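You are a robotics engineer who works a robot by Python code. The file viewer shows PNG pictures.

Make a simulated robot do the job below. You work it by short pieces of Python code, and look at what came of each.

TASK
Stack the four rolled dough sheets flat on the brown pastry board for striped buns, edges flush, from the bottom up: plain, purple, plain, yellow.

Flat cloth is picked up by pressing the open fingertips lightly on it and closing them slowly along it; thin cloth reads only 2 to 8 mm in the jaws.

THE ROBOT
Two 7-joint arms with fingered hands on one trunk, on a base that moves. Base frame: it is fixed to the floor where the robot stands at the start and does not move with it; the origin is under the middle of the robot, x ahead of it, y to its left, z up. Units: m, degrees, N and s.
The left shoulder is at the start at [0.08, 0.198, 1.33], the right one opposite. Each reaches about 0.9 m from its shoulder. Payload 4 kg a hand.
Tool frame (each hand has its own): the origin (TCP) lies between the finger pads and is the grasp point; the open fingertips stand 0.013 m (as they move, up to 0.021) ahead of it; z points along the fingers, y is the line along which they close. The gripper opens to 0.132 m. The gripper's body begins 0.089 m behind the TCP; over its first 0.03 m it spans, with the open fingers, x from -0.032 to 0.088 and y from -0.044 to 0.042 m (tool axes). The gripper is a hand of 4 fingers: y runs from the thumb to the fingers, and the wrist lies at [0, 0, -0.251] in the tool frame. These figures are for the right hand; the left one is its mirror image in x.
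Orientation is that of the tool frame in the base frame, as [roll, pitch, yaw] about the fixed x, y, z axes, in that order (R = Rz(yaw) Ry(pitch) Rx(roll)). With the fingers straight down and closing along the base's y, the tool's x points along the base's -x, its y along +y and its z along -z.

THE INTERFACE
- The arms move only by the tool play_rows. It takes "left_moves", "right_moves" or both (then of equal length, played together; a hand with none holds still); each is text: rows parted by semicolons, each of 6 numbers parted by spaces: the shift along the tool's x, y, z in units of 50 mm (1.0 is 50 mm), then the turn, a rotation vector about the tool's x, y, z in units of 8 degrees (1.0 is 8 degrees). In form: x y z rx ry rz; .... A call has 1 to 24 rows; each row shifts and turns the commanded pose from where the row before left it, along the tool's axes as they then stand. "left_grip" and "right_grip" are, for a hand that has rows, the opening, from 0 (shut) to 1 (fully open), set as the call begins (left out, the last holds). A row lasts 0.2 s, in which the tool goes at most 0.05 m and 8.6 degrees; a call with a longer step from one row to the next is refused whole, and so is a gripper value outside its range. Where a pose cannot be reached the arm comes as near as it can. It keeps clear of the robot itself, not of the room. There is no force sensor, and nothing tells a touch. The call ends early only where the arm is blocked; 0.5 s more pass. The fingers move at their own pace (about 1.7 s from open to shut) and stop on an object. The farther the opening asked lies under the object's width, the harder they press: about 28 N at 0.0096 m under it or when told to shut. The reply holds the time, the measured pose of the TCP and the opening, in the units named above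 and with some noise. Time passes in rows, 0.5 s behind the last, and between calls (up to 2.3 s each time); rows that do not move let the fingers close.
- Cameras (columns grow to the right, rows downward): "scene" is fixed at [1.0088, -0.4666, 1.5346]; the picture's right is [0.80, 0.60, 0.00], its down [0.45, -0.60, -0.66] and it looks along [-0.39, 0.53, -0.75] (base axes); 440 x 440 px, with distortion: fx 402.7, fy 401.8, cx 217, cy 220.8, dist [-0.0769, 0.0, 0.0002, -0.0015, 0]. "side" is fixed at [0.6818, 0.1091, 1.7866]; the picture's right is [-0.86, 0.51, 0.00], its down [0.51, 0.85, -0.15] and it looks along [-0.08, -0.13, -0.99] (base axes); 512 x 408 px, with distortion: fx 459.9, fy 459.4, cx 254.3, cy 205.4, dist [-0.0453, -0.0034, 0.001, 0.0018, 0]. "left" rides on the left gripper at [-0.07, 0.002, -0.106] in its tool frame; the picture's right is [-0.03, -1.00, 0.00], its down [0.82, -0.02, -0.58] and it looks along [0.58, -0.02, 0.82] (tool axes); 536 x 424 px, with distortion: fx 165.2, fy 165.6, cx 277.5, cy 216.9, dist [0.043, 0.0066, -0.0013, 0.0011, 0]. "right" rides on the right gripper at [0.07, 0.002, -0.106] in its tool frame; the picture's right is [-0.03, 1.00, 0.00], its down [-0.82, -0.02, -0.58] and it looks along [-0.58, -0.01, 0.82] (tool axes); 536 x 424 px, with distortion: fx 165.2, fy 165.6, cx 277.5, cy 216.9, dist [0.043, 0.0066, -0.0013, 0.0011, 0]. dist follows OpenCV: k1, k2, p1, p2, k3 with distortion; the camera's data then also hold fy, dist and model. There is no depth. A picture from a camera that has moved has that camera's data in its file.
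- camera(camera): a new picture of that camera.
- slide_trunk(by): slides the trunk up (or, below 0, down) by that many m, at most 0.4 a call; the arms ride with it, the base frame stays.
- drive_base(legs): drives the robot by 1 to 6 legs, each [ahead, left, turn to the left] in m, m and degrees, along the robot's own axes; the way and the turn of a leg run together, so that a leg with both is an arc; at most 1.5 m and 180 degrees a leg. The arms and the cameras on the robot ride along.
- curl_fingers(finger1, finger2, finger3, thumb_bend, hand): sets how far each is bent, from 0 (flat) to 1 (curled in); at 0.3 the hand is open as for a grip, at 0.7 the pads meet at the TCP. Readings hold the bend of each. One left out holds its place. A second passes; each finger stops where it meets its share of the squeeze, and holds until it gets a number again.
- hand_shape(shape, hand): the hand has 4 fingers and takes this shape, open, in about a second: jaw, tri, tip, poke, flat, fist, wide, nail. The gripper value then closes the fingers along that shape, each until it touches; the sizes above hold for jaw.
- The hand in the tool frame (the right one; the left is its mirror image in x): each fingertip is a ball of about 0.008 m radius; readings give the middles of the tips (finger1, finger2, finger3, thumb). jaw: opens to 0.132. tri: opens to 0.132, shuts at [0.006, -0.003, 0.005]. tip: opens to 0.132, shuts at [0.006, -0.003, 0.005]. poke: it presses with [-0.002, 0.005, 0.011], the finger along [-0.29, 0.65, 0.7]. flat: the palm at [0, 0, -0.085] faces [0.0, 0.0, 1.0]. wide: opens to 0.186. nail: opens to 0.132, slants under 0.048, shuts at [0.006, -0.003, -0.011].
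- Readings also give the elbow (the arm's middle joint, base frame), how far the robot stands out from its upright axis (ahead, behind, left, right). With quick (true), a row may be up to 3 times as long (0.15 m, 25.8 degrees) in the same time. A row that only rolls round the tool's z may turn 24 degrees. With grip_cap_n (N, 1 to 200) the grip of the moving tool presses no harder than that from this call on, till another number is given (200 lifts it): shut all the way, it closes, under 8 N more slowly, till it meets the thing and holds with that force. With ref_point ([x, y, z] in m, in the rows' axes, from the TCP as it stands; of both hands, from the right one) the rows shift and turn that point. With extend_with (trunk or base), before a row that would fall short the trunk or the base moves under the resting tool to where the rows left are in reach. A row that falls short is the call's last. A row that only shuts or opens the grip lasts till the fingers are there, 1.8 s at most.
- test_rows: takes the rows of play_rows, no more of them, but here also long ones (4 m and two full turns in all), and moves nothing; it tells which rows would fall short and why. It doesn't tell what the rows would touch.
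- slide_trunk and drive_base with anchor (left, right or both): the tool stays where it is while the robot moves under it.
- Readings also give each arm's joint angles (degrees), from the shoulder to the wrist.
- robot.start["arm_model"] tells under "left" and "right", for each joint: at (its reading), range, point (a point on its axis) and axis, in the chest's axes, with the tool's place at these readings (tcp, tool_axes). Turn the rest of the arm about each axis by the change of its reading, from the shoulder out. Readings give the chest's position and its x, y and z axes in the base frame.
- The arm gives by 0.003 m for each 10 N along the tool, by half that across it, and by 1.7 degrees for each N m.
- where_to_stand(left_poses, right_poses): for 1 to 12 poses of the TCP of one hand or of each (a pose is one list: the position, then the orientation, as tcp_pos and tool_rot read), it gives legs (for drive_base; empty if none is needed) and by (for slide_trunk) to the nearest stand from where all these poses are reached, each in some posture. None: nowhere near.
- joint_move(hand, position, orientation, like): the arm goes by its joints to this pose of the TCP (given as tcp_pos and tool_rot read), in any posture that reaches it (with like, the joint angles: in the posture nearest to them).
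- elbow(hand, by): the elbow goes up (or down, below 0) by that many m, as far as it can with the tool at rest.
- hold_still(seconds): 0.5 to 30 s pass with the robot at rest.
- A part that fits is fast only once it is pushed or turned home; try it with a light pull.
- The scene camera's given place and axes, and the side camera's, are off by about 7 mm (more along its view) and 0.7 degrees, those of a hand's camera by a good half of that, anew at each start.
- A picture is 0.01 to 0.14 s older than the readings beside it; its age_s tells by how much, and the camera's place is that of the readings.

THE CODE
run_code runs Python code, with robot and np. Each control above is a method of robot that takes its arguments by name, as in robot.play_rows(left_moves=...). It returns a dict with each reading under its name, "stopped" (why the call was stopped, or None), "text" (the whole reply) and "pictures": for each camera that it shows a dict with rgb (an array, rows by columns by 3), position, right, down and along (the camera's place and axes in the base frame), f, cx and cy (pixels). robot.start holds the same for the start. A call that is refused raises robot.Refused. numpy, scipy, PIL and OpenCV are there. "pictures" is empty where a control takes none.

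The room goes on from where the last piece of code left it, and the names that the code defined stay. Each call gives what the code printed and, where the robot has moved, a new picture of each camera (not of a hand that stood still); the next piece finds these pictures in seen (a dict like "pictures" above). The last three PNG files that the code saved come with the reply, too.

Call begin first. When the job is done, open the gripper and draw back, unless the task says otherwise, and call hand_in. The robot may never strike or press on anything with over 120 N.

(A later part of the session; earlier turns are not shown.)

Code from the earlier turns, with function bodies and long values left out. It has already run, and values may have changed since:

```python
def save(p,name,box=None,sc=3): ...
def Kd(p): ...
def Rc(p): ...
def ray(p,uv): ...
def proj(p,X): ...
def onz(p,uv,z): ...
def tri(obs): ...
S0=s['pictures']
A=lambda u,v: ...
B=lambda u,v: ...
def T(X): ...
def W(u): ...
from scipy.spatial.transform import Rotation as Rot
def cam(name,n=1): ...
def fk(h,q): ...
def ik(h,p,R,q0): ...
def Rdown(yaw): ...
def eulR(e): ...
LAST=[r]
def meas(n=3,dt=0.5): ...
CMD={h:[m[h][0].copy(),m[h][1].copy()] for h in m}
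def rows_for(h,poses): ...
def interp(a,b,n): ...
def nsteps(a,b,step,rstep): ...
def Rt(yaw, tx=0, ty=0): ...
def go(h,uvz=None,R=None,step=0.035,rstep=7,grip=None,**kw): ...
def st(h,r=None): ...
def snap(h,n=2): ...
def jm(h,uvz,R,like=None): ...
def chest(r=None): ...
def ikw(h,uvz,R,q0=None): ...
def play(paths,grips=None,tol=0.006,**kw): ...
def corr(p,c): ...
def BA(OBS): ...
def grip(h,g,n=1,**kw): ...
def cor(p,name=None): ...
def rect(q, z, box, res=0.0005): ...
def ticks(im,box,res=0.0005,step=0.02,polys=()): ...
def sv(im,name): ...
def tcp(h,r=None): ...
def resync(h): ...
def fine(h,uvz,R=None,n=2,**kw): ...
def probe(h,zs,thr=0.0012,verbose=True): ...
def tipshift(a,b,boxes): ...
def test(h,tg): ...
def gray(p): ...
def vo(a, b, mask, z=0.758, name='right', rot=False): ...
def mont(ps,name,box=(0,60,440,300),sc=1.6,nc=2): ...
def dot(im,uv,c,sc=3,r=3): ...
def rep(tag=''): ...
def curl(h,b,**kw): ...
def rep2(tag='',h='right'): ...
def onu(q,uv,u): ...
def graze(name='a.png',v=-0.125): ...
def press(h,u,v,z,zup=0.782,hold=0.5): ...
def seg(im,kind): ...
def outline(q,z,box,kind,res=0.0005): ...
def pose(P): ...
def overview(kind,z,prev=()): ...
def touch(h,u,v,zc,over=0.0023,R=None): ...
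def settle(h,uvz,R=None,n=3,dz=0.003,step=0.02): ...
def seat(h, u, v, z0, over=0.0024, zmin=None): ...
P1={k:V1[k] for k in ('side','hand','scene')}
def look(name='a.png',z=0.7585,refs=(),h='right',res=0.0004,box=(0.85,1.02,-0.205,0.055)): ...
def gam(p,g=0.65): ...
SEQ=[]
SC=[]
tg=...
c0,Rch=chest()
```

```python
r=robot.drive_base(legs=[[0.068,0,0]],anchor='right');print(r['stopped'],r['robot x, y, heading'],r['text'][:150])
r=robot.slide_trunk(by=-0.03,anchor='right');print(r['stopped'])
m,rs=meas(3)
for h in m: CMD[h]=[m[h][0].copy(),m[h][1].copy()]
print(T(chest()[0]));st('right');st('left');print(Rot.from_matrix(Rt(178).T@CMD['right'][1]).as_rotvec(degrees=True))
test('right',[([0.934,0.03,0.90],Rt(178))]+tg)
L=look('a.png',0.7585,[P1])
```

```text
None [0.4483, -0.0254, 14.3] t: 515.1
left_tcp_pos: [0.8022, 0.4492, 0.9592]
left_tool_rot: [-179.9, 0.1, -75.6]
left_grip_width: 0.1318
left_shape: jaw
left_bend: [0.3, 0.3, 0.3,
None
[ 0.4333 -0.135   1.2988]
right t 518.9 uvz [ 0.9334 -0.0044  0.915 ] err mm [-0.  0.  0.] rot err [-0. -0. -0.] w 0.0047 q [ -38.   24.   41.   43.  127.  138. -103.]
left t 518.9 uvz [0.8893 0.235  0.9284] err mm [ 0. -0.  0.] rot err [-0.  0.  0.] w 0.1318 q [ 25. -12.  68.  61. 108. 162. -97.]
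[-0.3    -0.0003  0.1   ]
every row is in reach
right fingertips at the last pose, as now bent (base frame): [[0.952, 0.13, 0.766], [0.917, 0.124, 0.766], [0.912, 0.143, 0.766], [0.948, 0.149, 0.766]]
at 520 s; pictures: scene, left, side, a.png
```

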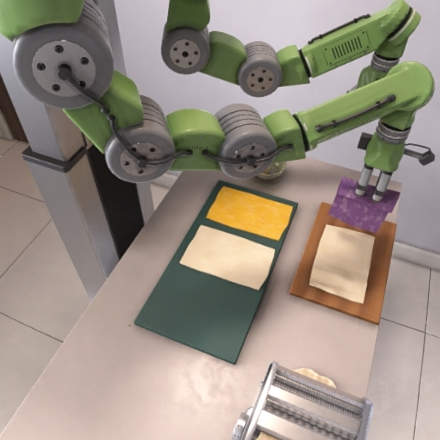

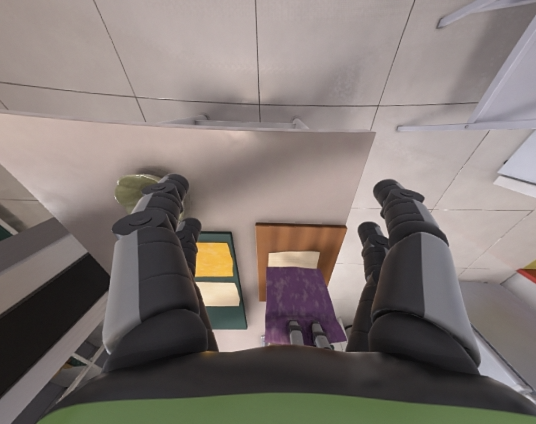

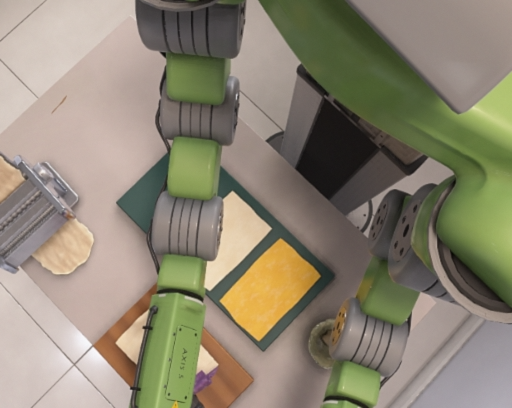

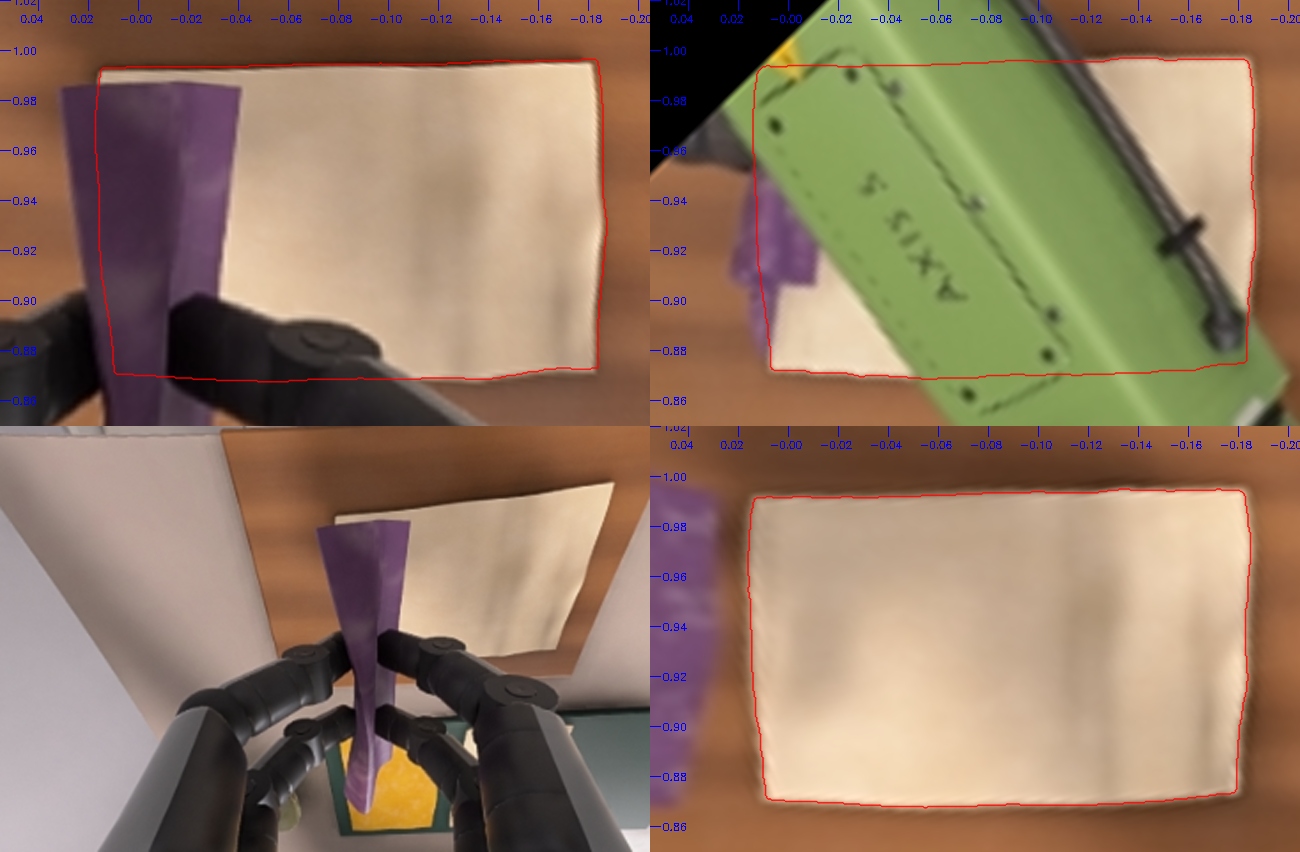

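```python
SEQ=[];U=0.9345;Y=178
go('right',[U,0.032,0.905],Rt(Y),step=0.006);go('right',[U,0.032,0.897],step=0.006)
for v,z,t in [(0.022,0.881,0),(0.001,0.869,0),(-0.025,0.854,-5),(-0.050,0.83,-18),(-0.068,0.808,-28)]:
    go('right',[U,v,z],Rt(Y,t),step=0.006,rstep=2.5);rep2()
mont(SEQ,'b.png',(60,50,420,280),1.3,3)
L=look('a.png',0.760,[P1])
```

```text
525.4 w 0.0047 [0.9371 0.0206 0.881 ] [0.0044 0.0054 0.0046 0.0044] [ 0.0107  0.0097 -0.0101 -0.0081] [0.68, 0.69, 0.69, 0.69]
 527.7 w 0.0047 [ 0.9366 -0.0001  0.8691] [0.0044 0.0047 0.0046 0.0044] [ 0.0107  0.009  -0.0101 -0.0081] [0.68, 0.69, 0.69, 0.69]
 530.0 w 0.005 [ 0.936  -0.0265  0.8553] [0.0044 0.0054 0.0046 0.0044] [ 0.0107  0.0101 -0.0101 -0.0081] [0.68, 0.69, 0.69, 0.69]
 532.0 w 0.005 [ 0.9391 -0.05    0.8307] [0.0046 0.0054 0.0046 0.0044] [ 0.012   0.0101 -0.0101 -0.0081] [0.68, 0.69, 0.69, 0.69]
 534.2 w 0.005 [ 0.9363 -0.0678  0.8061] [0.006  0.0054 0.0046 0.0044] [ 0.0123  0.0101 -0.0101 -0.0081] [0.68, 0.69, 0.69, 0.69]
at 535 s; pictures: scene, right, side, b.png, a.png
```

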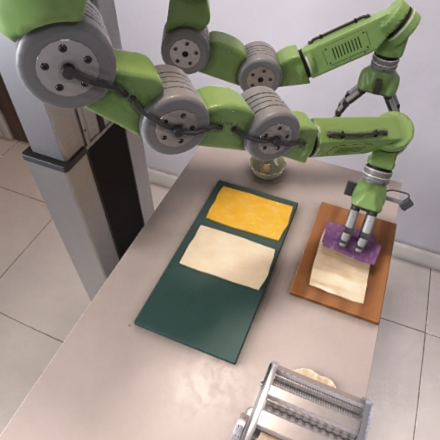

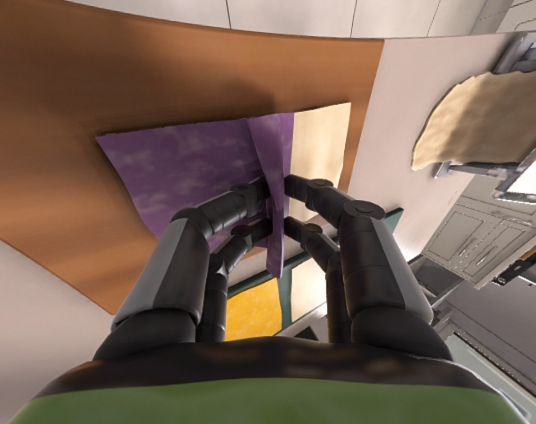

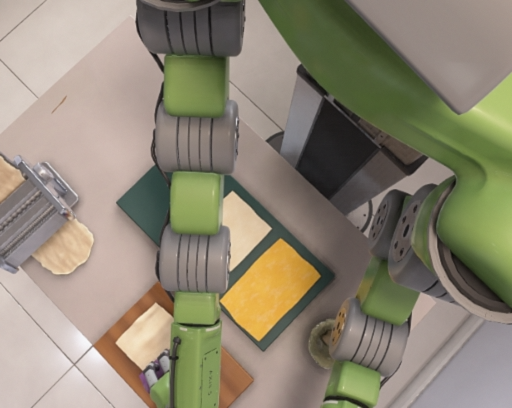

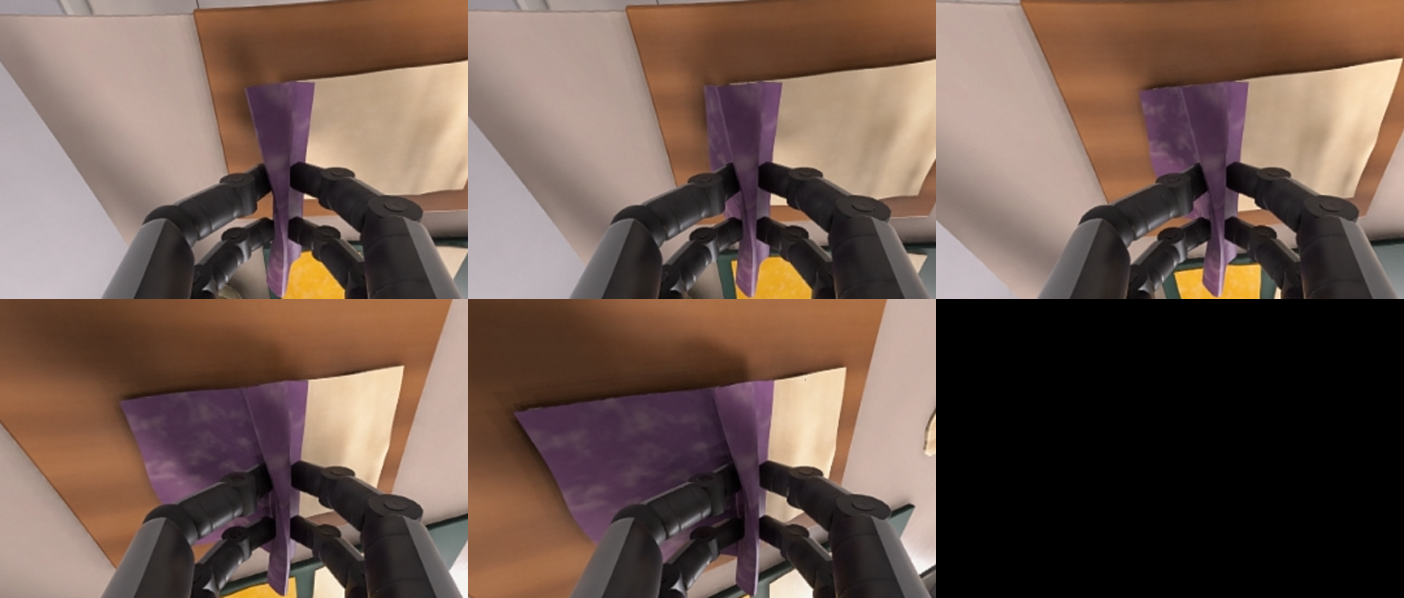

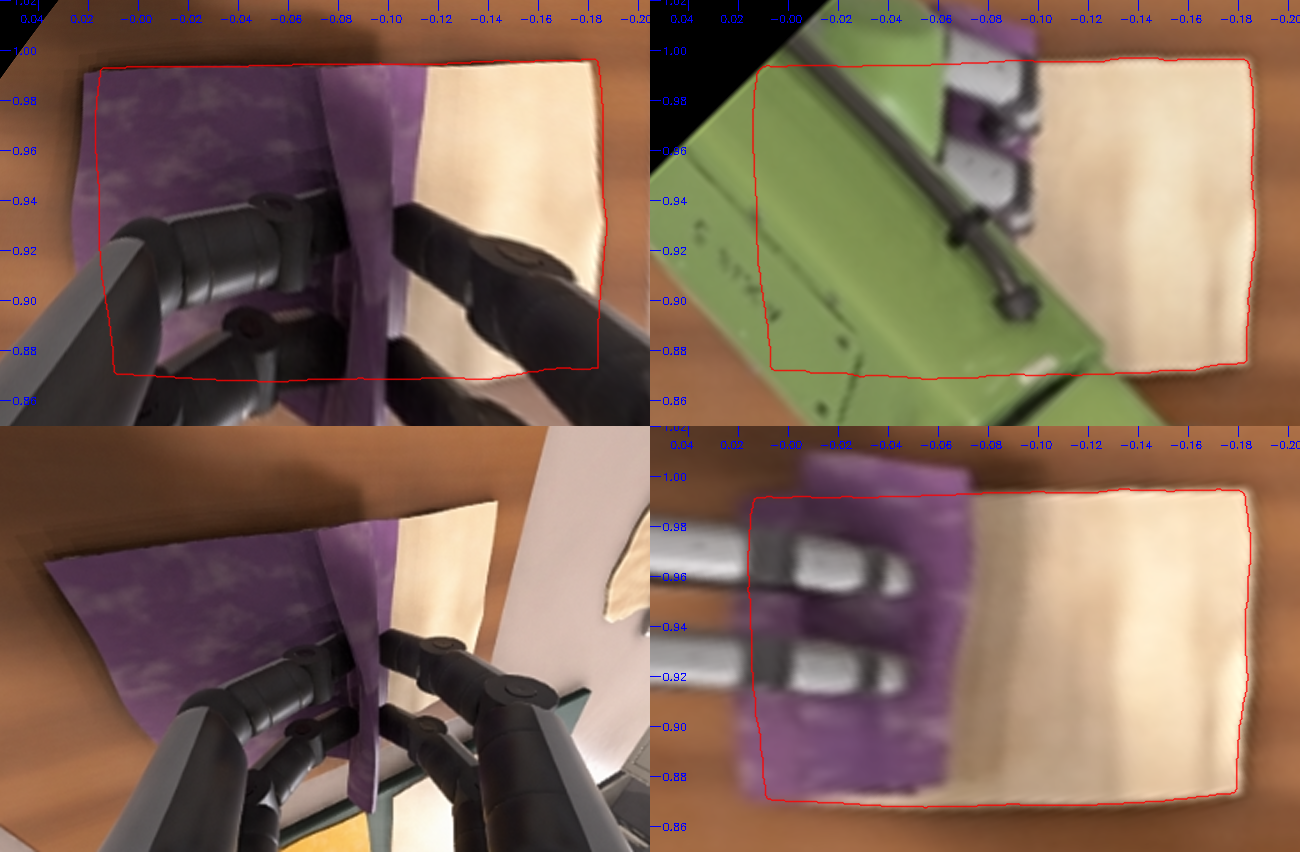

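```python
resync('right')
go('right',[0.9355,-0.0755,0.803],step=0.002);go('right',[0.9355,-0.0835,0.795],step=0.002);st('right')
L=look('a.png',0.760,[P1])
```

```text
right t 538.7 uvz [ 0.9359 -0.0856  0.7961] err mm [ 0.4 -2.1  1.1] rot err [ 0. -0.  0.] w 0.005 q [-41.  41.  15.  25. 117. 123. -90.]
at 540 s; pictures: scene, right, side, a.png
```

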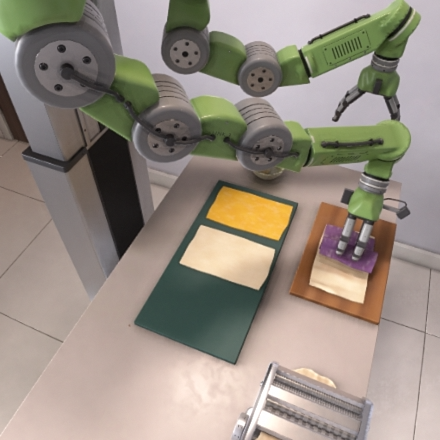

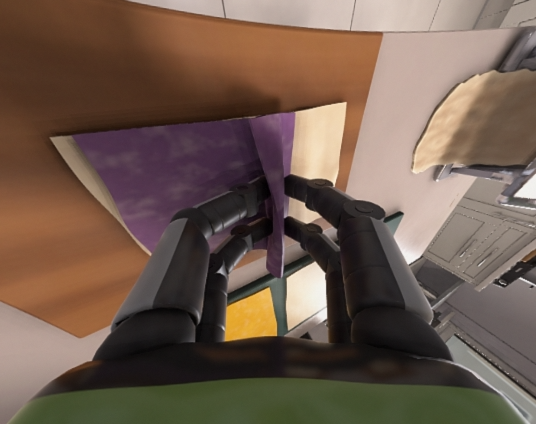

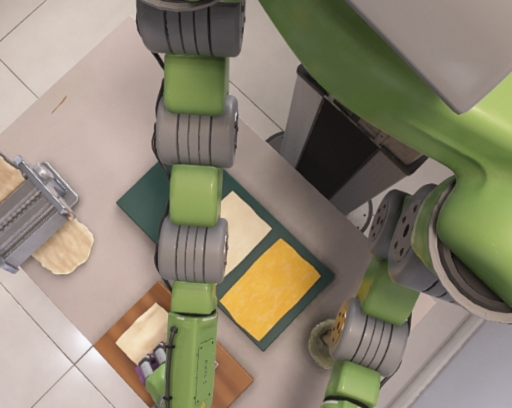

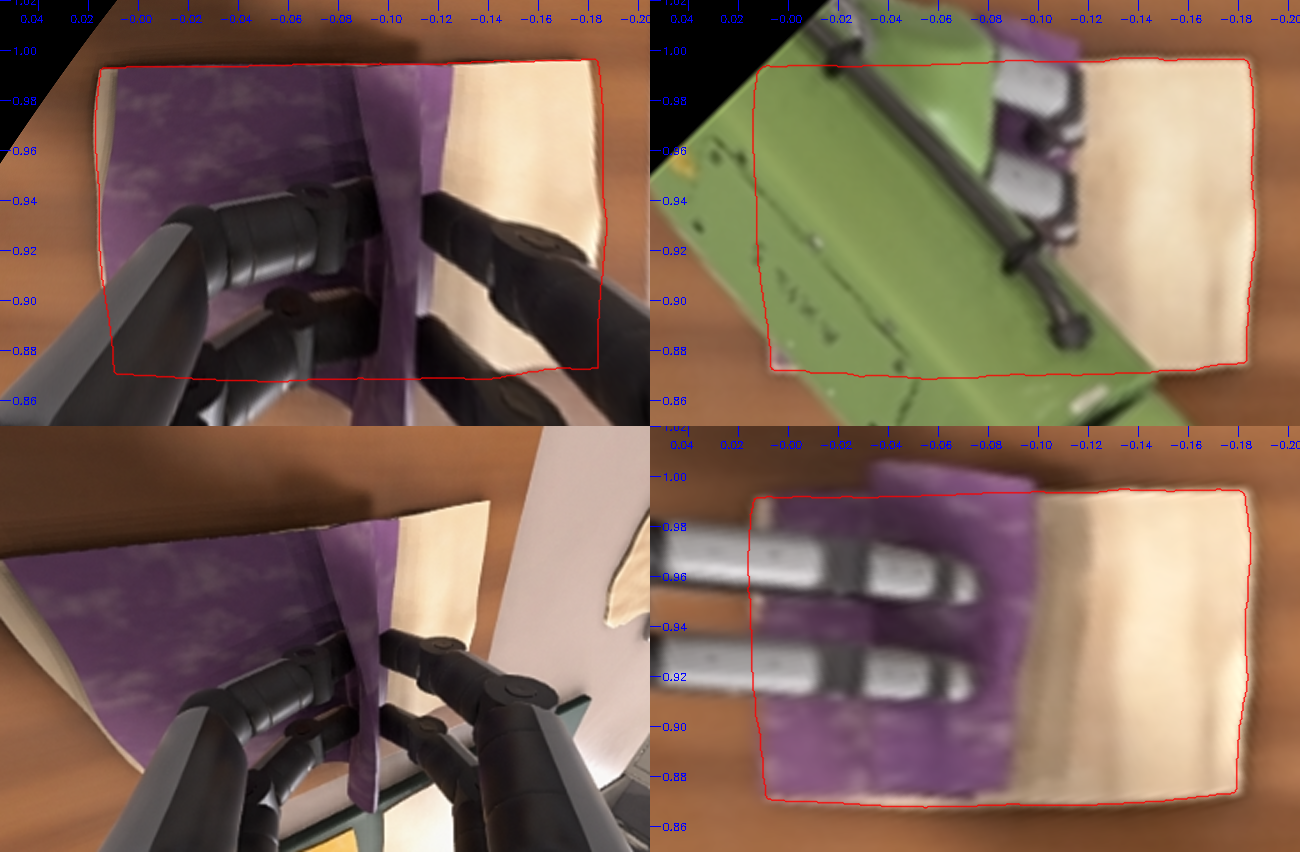

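```python
SEQ=[];SC=[]
resync('right')
for v,z,t in [(-0.087,0.789,-28),(-0.088,0.783,-28),(-0.089,0.779,-28),(-0.092,0.777,-18)]:
    go('right',[0.935,v,z],Rt(Y,t),step=0.003,rstep=2.5);rep2();SC.append(cam('scene'))
mont([gam(p) for p in SEQ],'a.png',(40,80,400,300),1.9,2);mont([gam(p) for p in SC],'b.png',(300,215,400,315),3.4,4)
```

```text
540.9 w 0.0049 [ 0.9352 -0.0856  0.7902] [0.006  0.0054 0.0046 0.0044] [ 0.0123  0.0101 -0.0101 -0.0081] [0.68, 0.69, 0.69, 0.69]
 541.8 w 0.0049 [ 0.9356 -0.0878  0.7848] [0.006  0.0054 0.0046 0.0044] [ 0.0123  0.0101 -0.0101 -0.0081] [0.68, 0.69, 0.69, 0.69]
 542.4 w 0.0049 [ 0.9334 -0.0876  0.78  ] [0.006  0.0054 0.005  0.0044] [ 0.0123  0.0101 -0.0097 -0.0081] [0.68, 0.69, 0.69, 0.69]
 543.7 w 0.0049 [ 0.9342 -0.0925  0.7785] [0.0048 0.0054 0.0054 0.0044] [ 0.0122  0.0101 -0.0095 -0.0081] [0.68, 0.69, 0.69, 0.69]
at 544 s; pictures: scene, right, side, a.png, b.png
```

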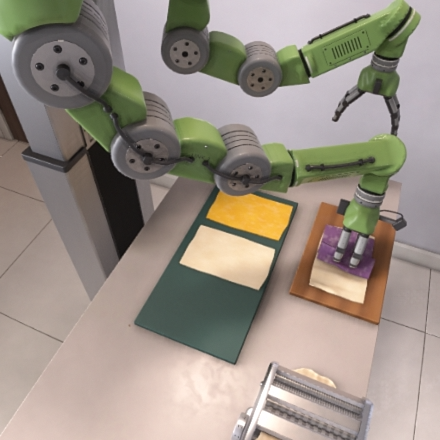

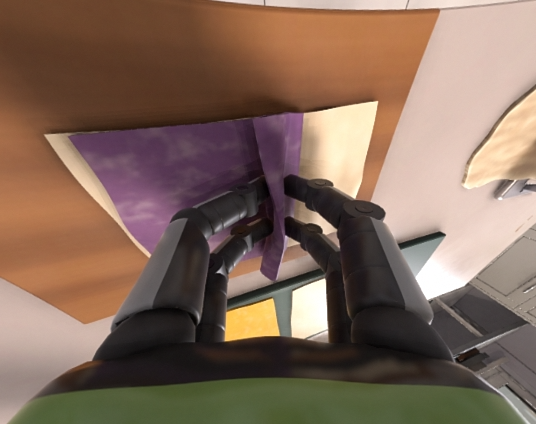

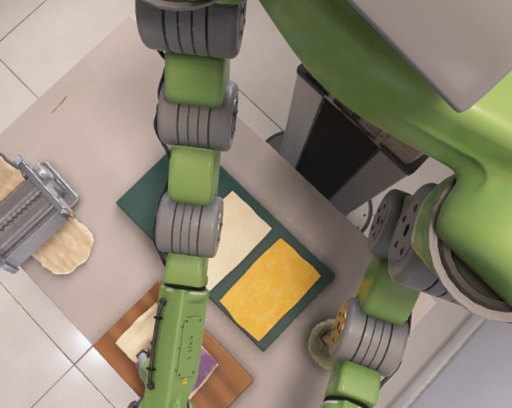

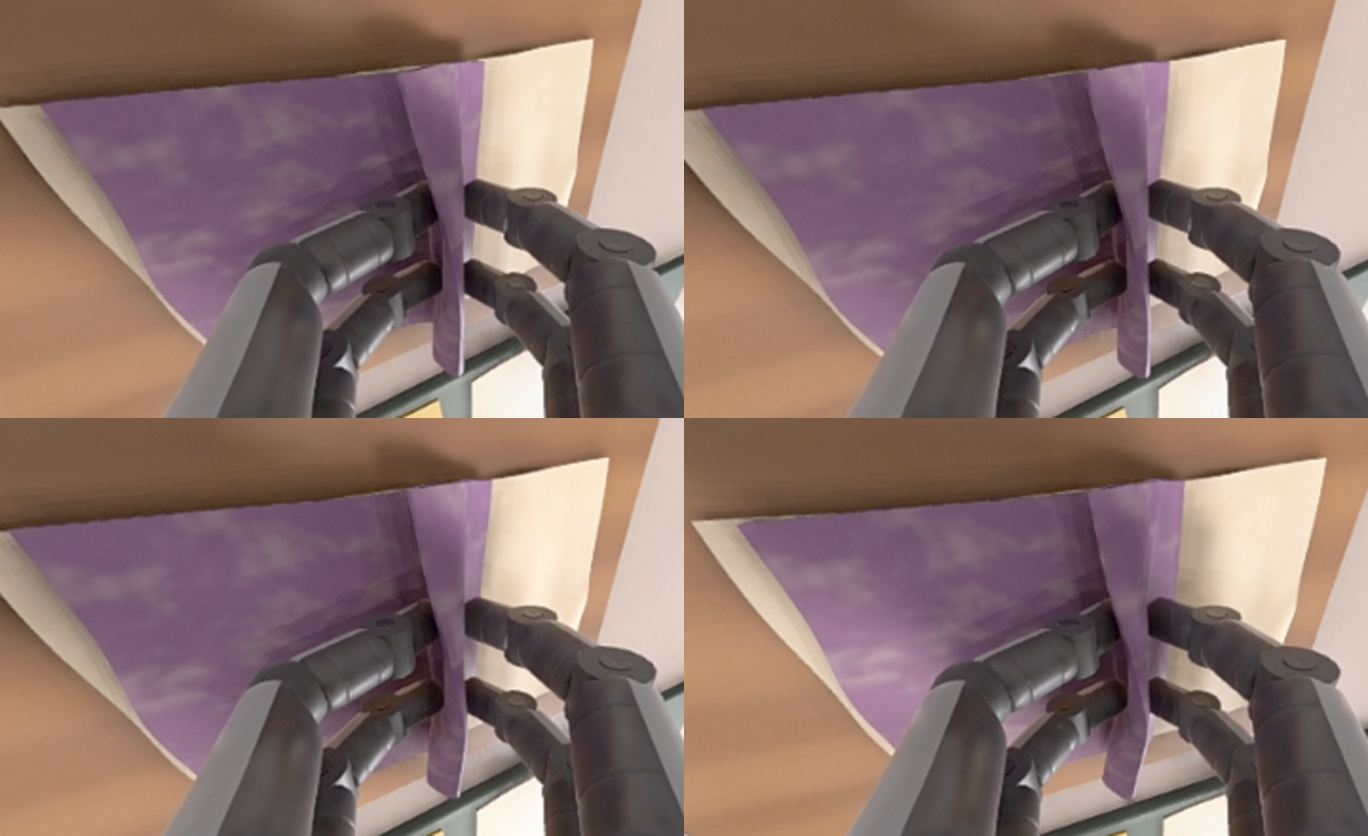

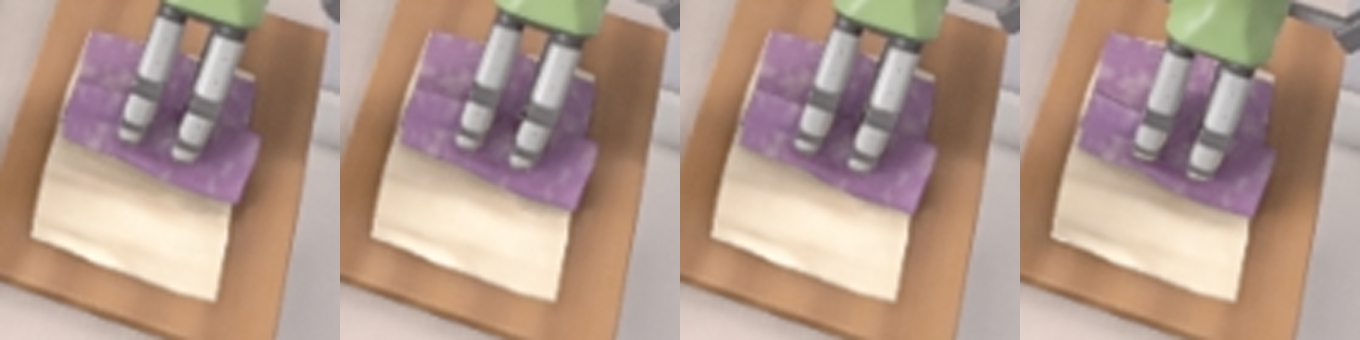

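```python
SEQ=[];SC=[]
for v,z,t in [(-0.093,0.7745,-9),(-0.094,0.773,0)]:
    go('right',[0.935,v,z],Rt(Y,t),step=0.003,rstep=2.5);rep2();SC.append(cam('scene',3))
mont([gam(p) for p in SEQ],'b.png',(200,90,360,300),4,2);mont([gam(p) for p in SC],'c.png',(305,235,385,305),8,2)
L=look('a.png',0.760,[P1])
```

```text
544.8 w 0.0049 [ 0.9348 -0.0927  0.7779] [0.0056 0.0054 0.0054 0.0044] [ 0.0117  0.0101 -0.0095 -0.0081] [0.68, 0.69, 0.69, 0.69]
 546.1 w 0.005 [ 0.9359 -0.0938  0.7771] [0.0056 0.0054 0.0054 0.0044] [ 0.0117  0.0087 -0.0095 -0.0081] [0.68, 0.69, 0.69, 0.69]
at 547 s; pictures: scene, right, side, b.png, c.png, a.png
```

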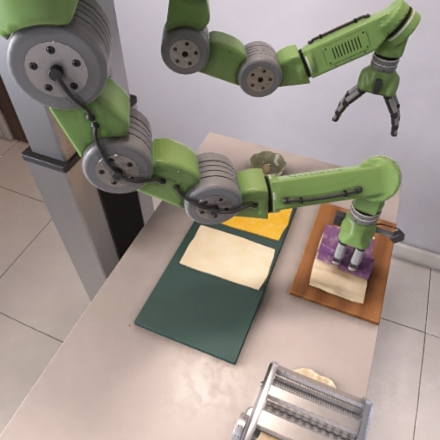

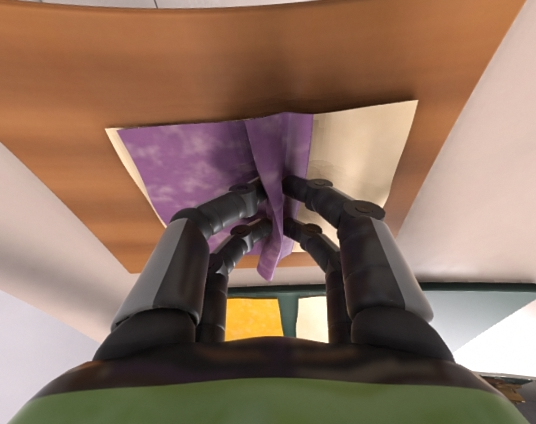

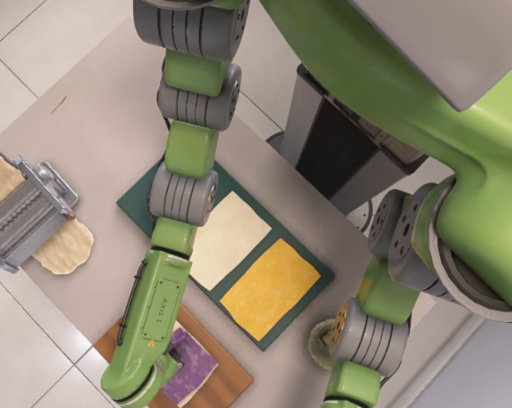

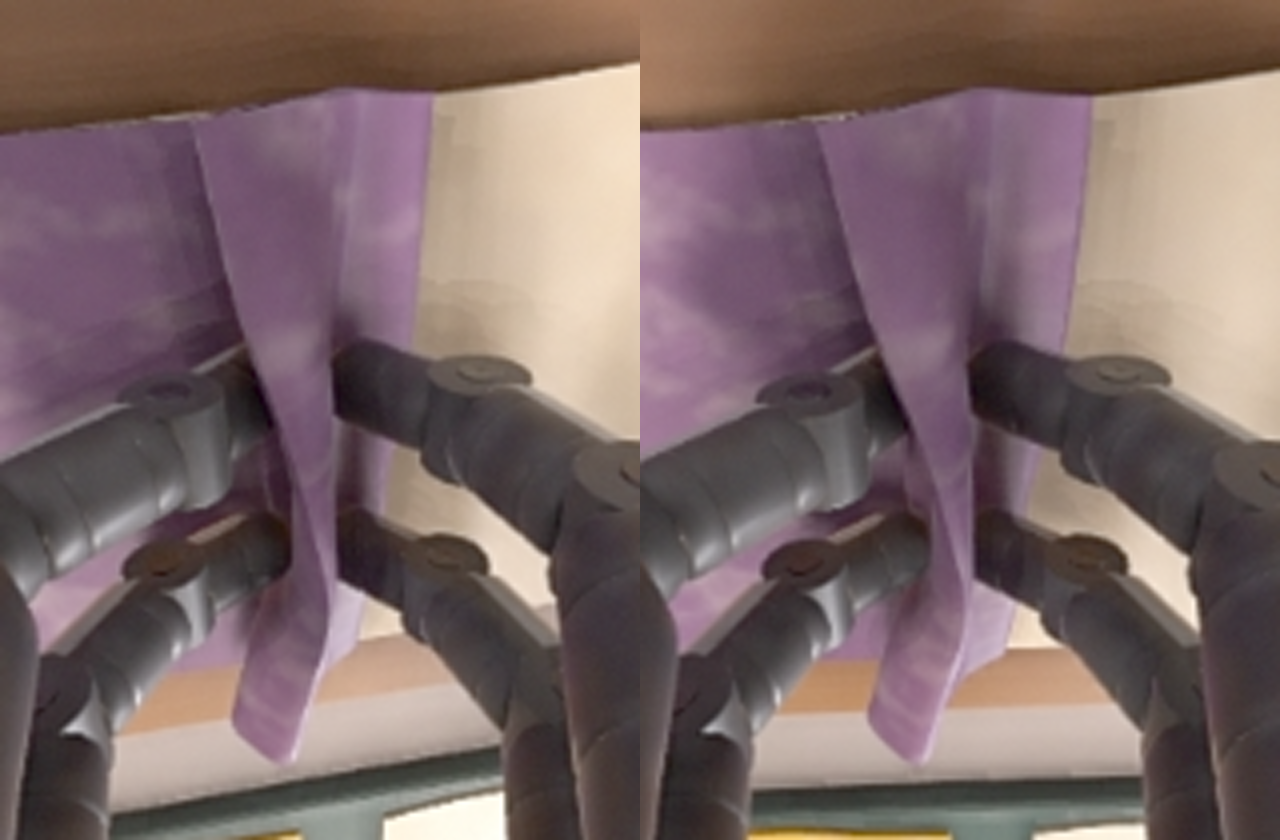

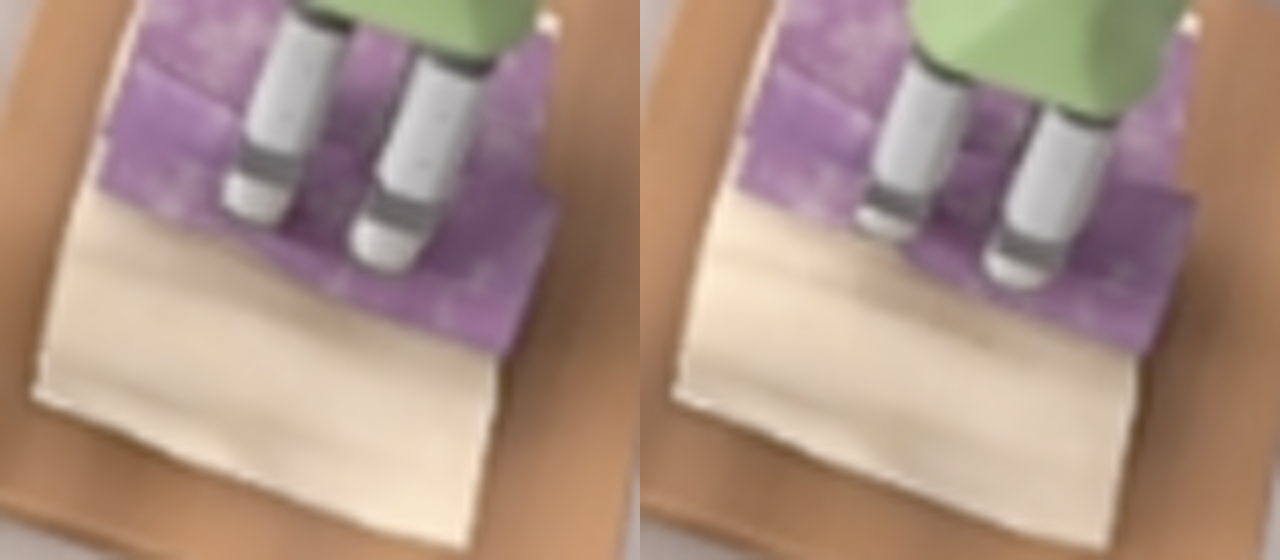

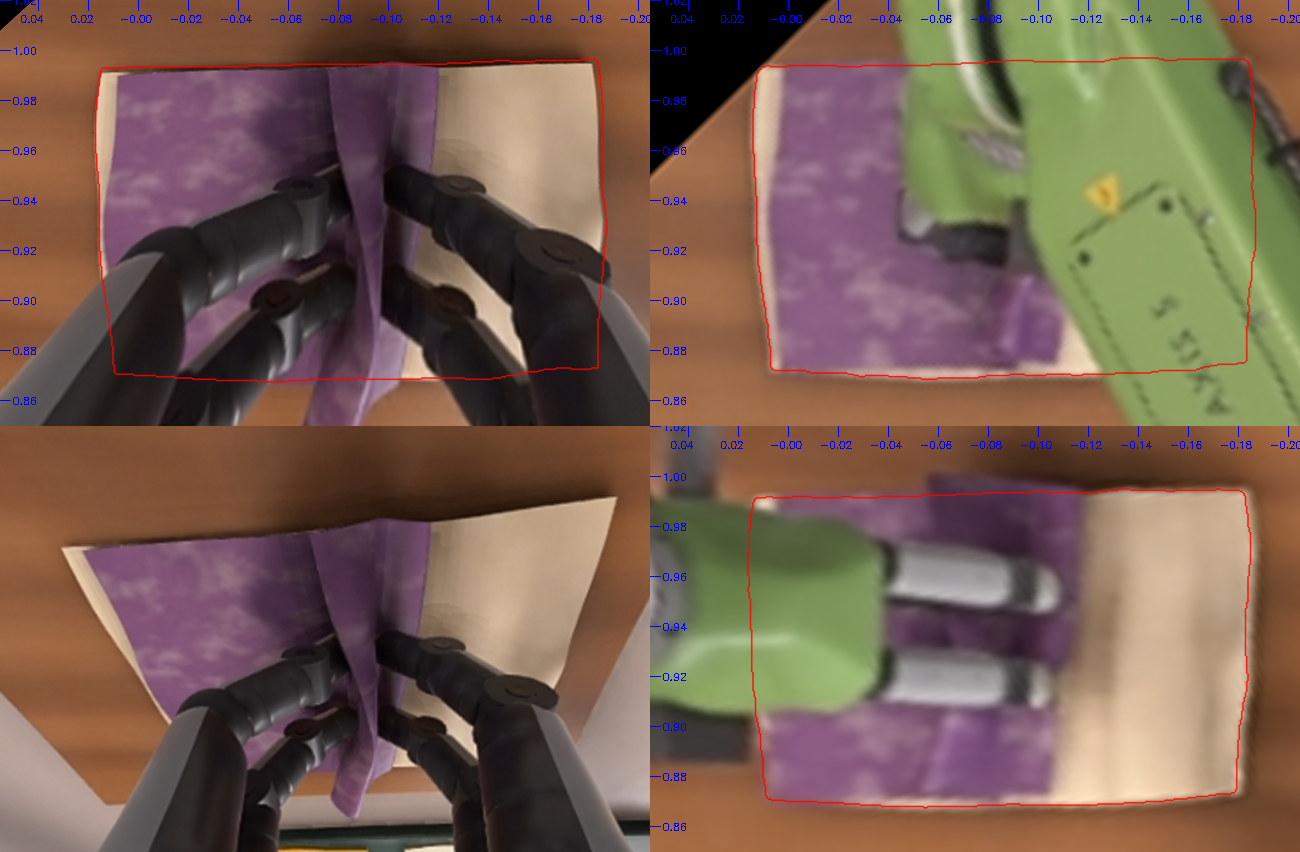

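```python
SEQ=[];SC=[]
for v,z,t in [(-0.094,0.782,0),(-0.092,0.792,0),(-0.088,0.806,0),(-0.066,0.825,-20),(-0.050,0.83,-42)]:
    go('right',[0.935,v,z],Rt(Y,t),step=0.004,rstep=3);rep2();SC.append(cam('scene',3))
mont([gam(p) for p in SEQ],'b.png',(200,90,360,300),2.8,3);mont([gam(p) for p in SC],'c.png',(305,205,395,295),5,3)
st('right')
```

```text
548.5 w 0.005 [ 0.9342 -0.0931  0.7819] [0.0056 0.0054 0.0054 0.0044] [ 0.0117  0.0087 -0.0095 -0.0081] [0.68, 0.69, 0.69, 0.69]
 549.3 w 0.005 [ 0.9334 -0.091   0.7923] [0.0056 0.0054 0.0054 0.0044] [ 0.0117  0.0087 -0.0095 -0.0081] [0.68, 0.69, 0.69, 0.69]
 551.2 w 0.005 [ 0.9359 -0.0866  0.8067] [0.0056 0.0054 0.0054 0.0044] [ 0.0117  0.0087 -0.0095 -0.0081] [0.68, 0.69, 0.69, 0.69]
 553.4 w 0.005 [ 0.9366 -0.0646  0.8244] [0.0047 0.0056 0.0054 0.0044] [ 0.0112  0.0106 -0.0095 -0.0081] [0.68, 0.69, 0.69, 0.69]
SHORT? right 0.006558490361229663 t: 555.6
left_tcp_pos: [0.8021, 0.4505, 0.9282]
left_tool_rot: [-179.9, 0.1, -75.6]
left_grip_width: 0.1318
left_shape: jaw
left_bend: [0.3, 0.3, 0.3, 0.3]
left_fingertips: [[-0.0182, 0.0734, 0.0052], [0.0172, 0.0742, 0.0049], [0.0179, -0.074, 0.005], [-0.0181, -0.0736, 0.0052]]
left_joint angles: [25.0, -12.2, 70.7, 59.6, 106.4, 163.0, -98.2]
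left_elbow: [0.5773, 0.267, 1.0734]
right_tcp_pos: [0.
Traceback (most recent call last):
  File "code74", line 4, in <module>
    go('right',[0.935,v,z],Rt(Y,t),step=0.004,rstep=3);rep2();SC.append(cam('scene',3))
    ~~^^^^^^^^^^^^^^^^^^^^^^^^^^^^^^^^^^^^^^^^^^^^^^^^
  File "code7", line 43, in go
    return play({h:interp(CMD[h],tgt,nsteps(CMD[h],tgt,step,rstep))},{h:grip},**kw)
  File "code10", line 13, in play
    print('SHORT?',h,e,r['text'][:400]); raise RuntimeError('short')
                                         ^^^^^^^^^^^^^^^^^^^^^^^^^^^
RuntimeError: short
at 556 s; pictures: scene, right, side
```

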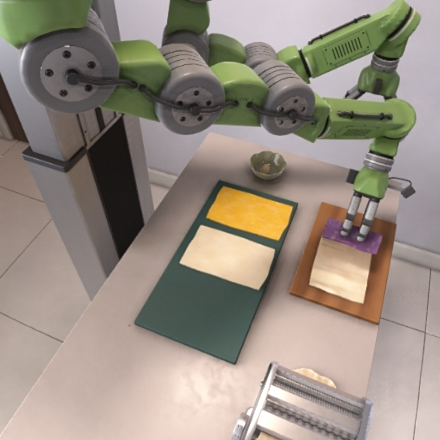

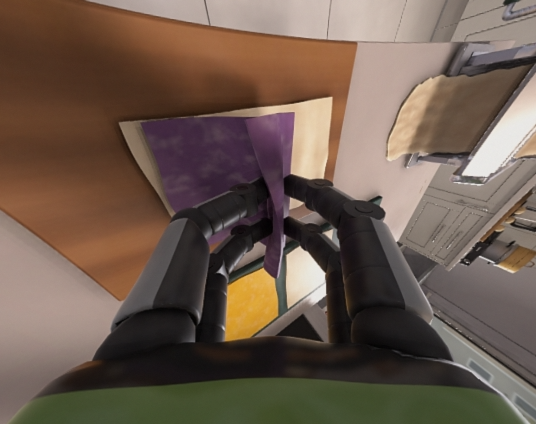

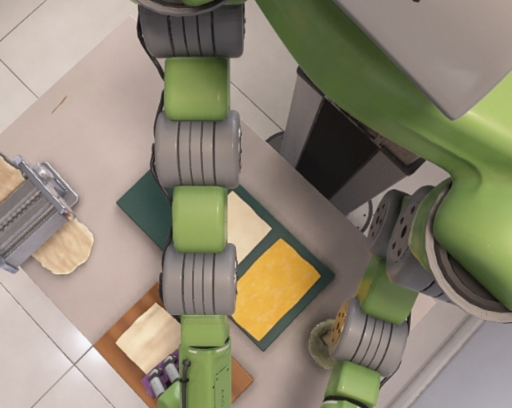

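```python
st('right');print(LAST[0]['text'][-300:]);rep2();SC.append(cam('scene',3))
mont([gam(p) for p in SEQ],'b.png',(200,90,360,300),2.8,3);mont([gam(p) for p in SC],'c.png',(305,205,395,295),5,3)
```

```text
right t 555.6 uvz [ 0.9337 -0.056   0.8276] err mm [-1.3 -6.  -2.4] rot err [8.8 0.1 0.1] w 0.005 q [-44.  60.   0.  14. 115. 122. -85.]
about the tool's z of: [260.0, -90.0]
trunk travel left (down, up): [-0.705, 0.135]
robot x, y, heading: [0.4482, -0.0254, 14.3]
stands out: [0.599, 0.275, 0.469, 0.291]
chest position: [0.4531, -0.0211, 1.2936]
chest axes: [[0.9697, 0.2444, -0.0026], [-0.2444, 0.9697, -0.002], [0.002, 0.0025, 1.0]]
 555.6 w 0.005 [ 0.9337 -0.056   0.8276] [0.0062 0.0056 0.0054 0.0044] [ 0.0118  0.0106 -0.0095 -0.0081] [0.68, 0.69, 0.69, 0.69]
at 556 s; pictures: b.png, c.png
```

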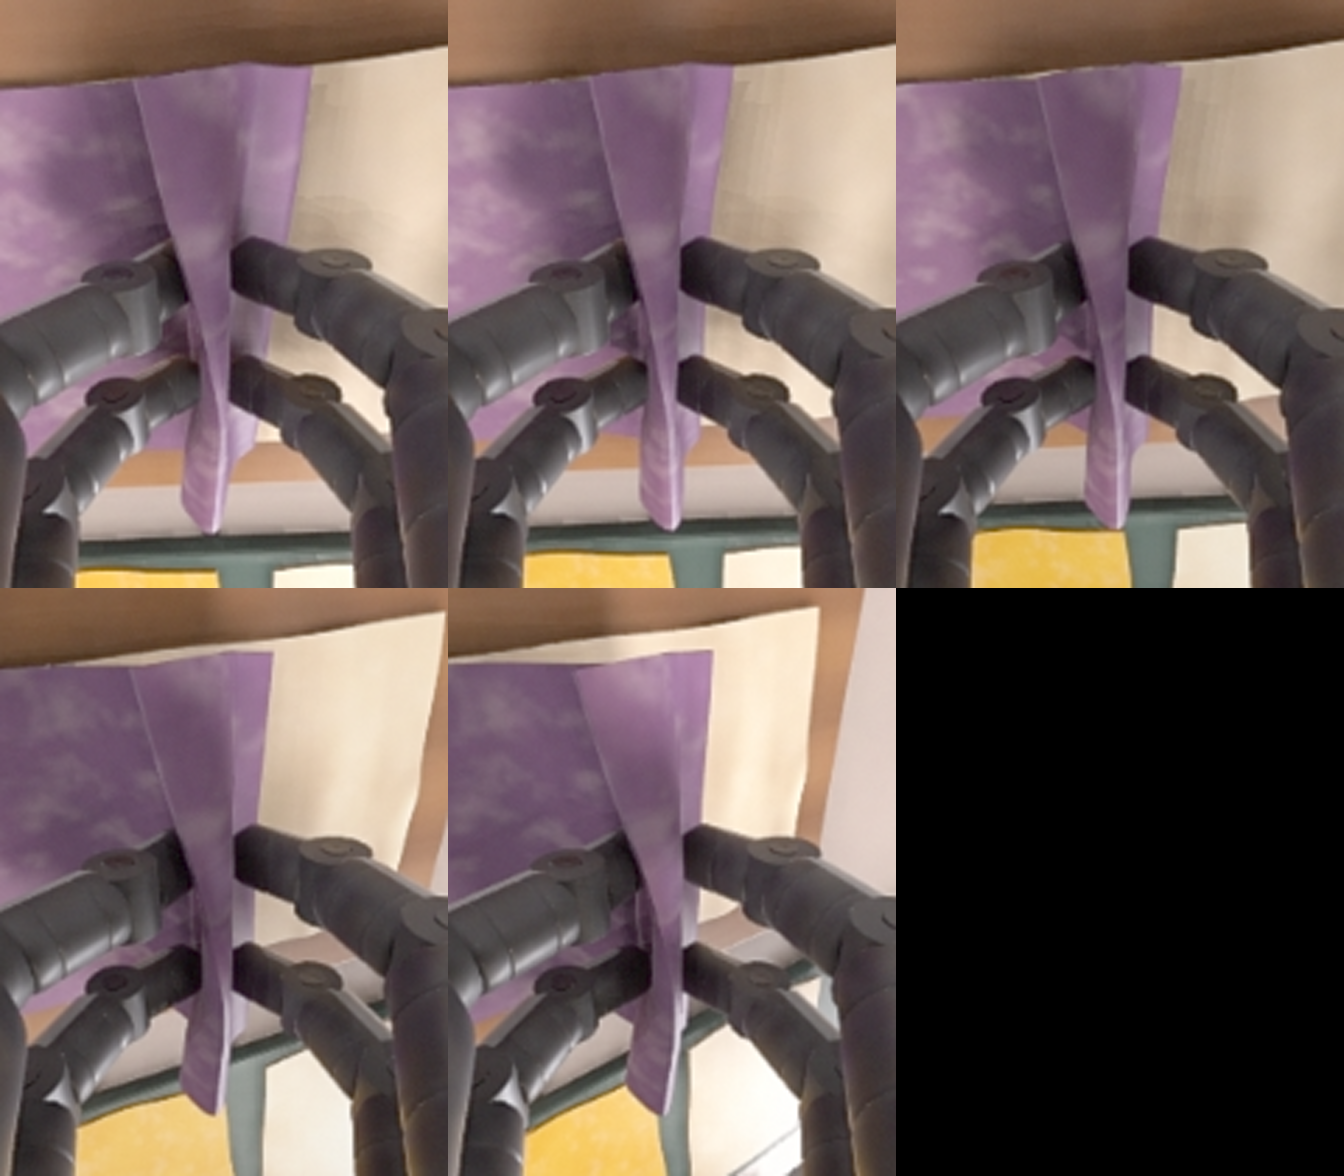

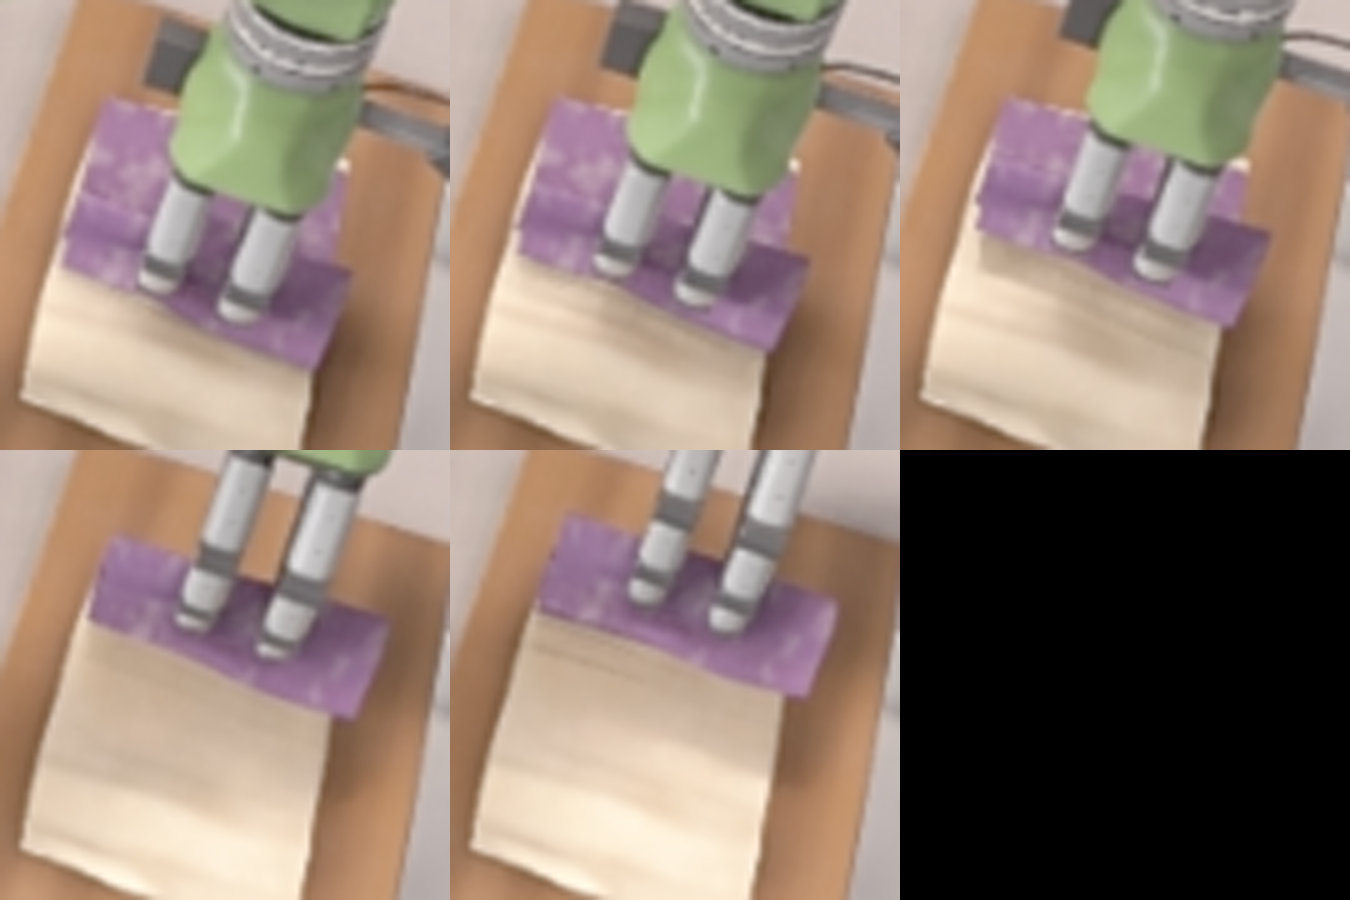

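```python
print(robot.test_rows(right_moves='0 0 0 0 0 0')['text'])
r=LAST[0];Rm=eulR(r['right_tool_rot']);print(np.array(r['right_tcp_pos'])+np.array(r['right_fingertips'])@Rm.T)
CMD['right']=[np.array(r['right_tcp_pos']),Rm]
go('right',[0.934,-0.05,0.84],Rt(Y,-15),step=0.004,rstep=3,tol=0.02);st('right')
```

```text
every row is in reach
right fingertips at the last pose, as now bent (base frame): [[0.937, 0.169, 0.831], [0.901, 0.163, 0.831], [0.898, 0.18, 0.82], [0.933, 0.186, 0.821]]
[[0.9386 0.1706 0.8289]
 [0.9027 0.164  0.8287]
 [0.8996 0.1806 0.8178]
 [0.9349 0.1878 0.8195]]
right t 557.5 uvz [ 0.9311 -0.0506  0.8425] err mm [-2.9 -0.6  2.5] rot err [ 0.2  0.1 -0.2] w 0.005 q [-40.  27.  33.  34. 122. 130. -97.]
at 558 s; pictures: scene, right, side
```

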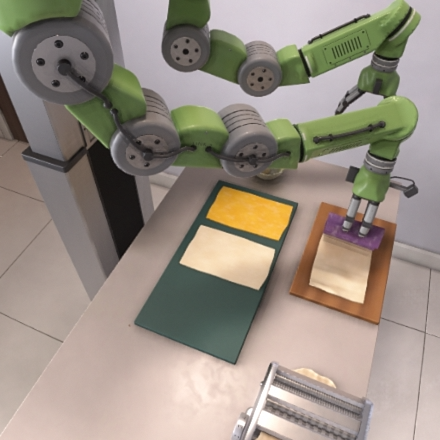

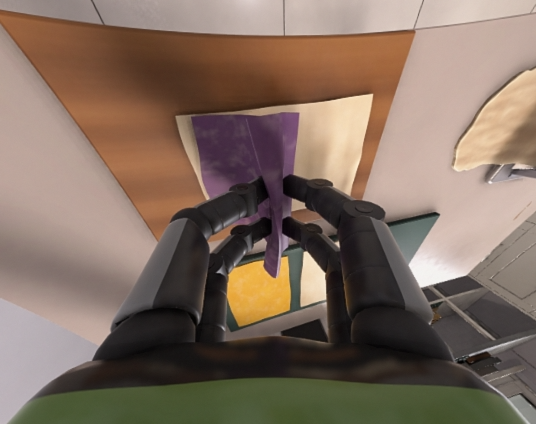

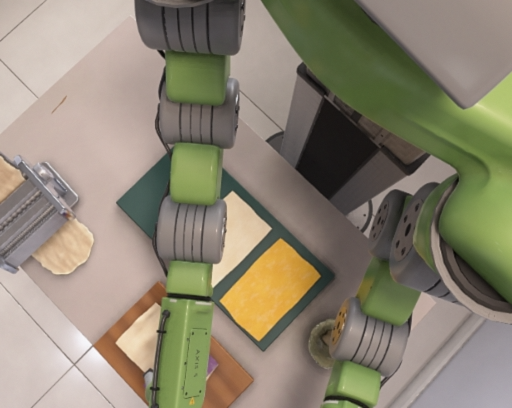

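```python
resync('right')
go('right',[0.934,-0.03,0.87],Rt(Y),step=0.005,rstep=3);go('right',[0.934,-0.005,0.915],step=0.006)
go('right',[0.85,-0.2,0.92],Rt(125),step=0.012,rstep=3.5)
r=robot.slide_trunk(by=0.02,anchor='right');r=robot.drive_base(legs=[[-0.068,0,0]],anchor='right');print(r['stopped'],r['robot x, y, heading'])
m,rs=meas(3)
for h in m: CMD[h]=[m[h][0].copy(),m[h][1].copy()]
go('right',[0.785,-0.325,0.91],Rt(90),step=0.012,rstep=3.5);LAST[0]=robot.hold_still(seconds=1);st('right')
p=snap('right',3);save(gam(p),'a.png',(200,90,360,300),4)
sc=cam('scene',4);save(gam(sc),'b.png',(200,230,320,350),8)
```

```text
None [0.3866, -0.04, 13.9]
right t 577.7 uvz [ 0.785  -0.3256  0.9102] err mm [-0.  -0.6  0.2] rot err [-0.2  0.1  0. ] w 0.005 q [ -2. -30.  68.  75. 120. 148. -59.]
at 582 s; pictures: scene, right, left, side, a.png, b.png
```

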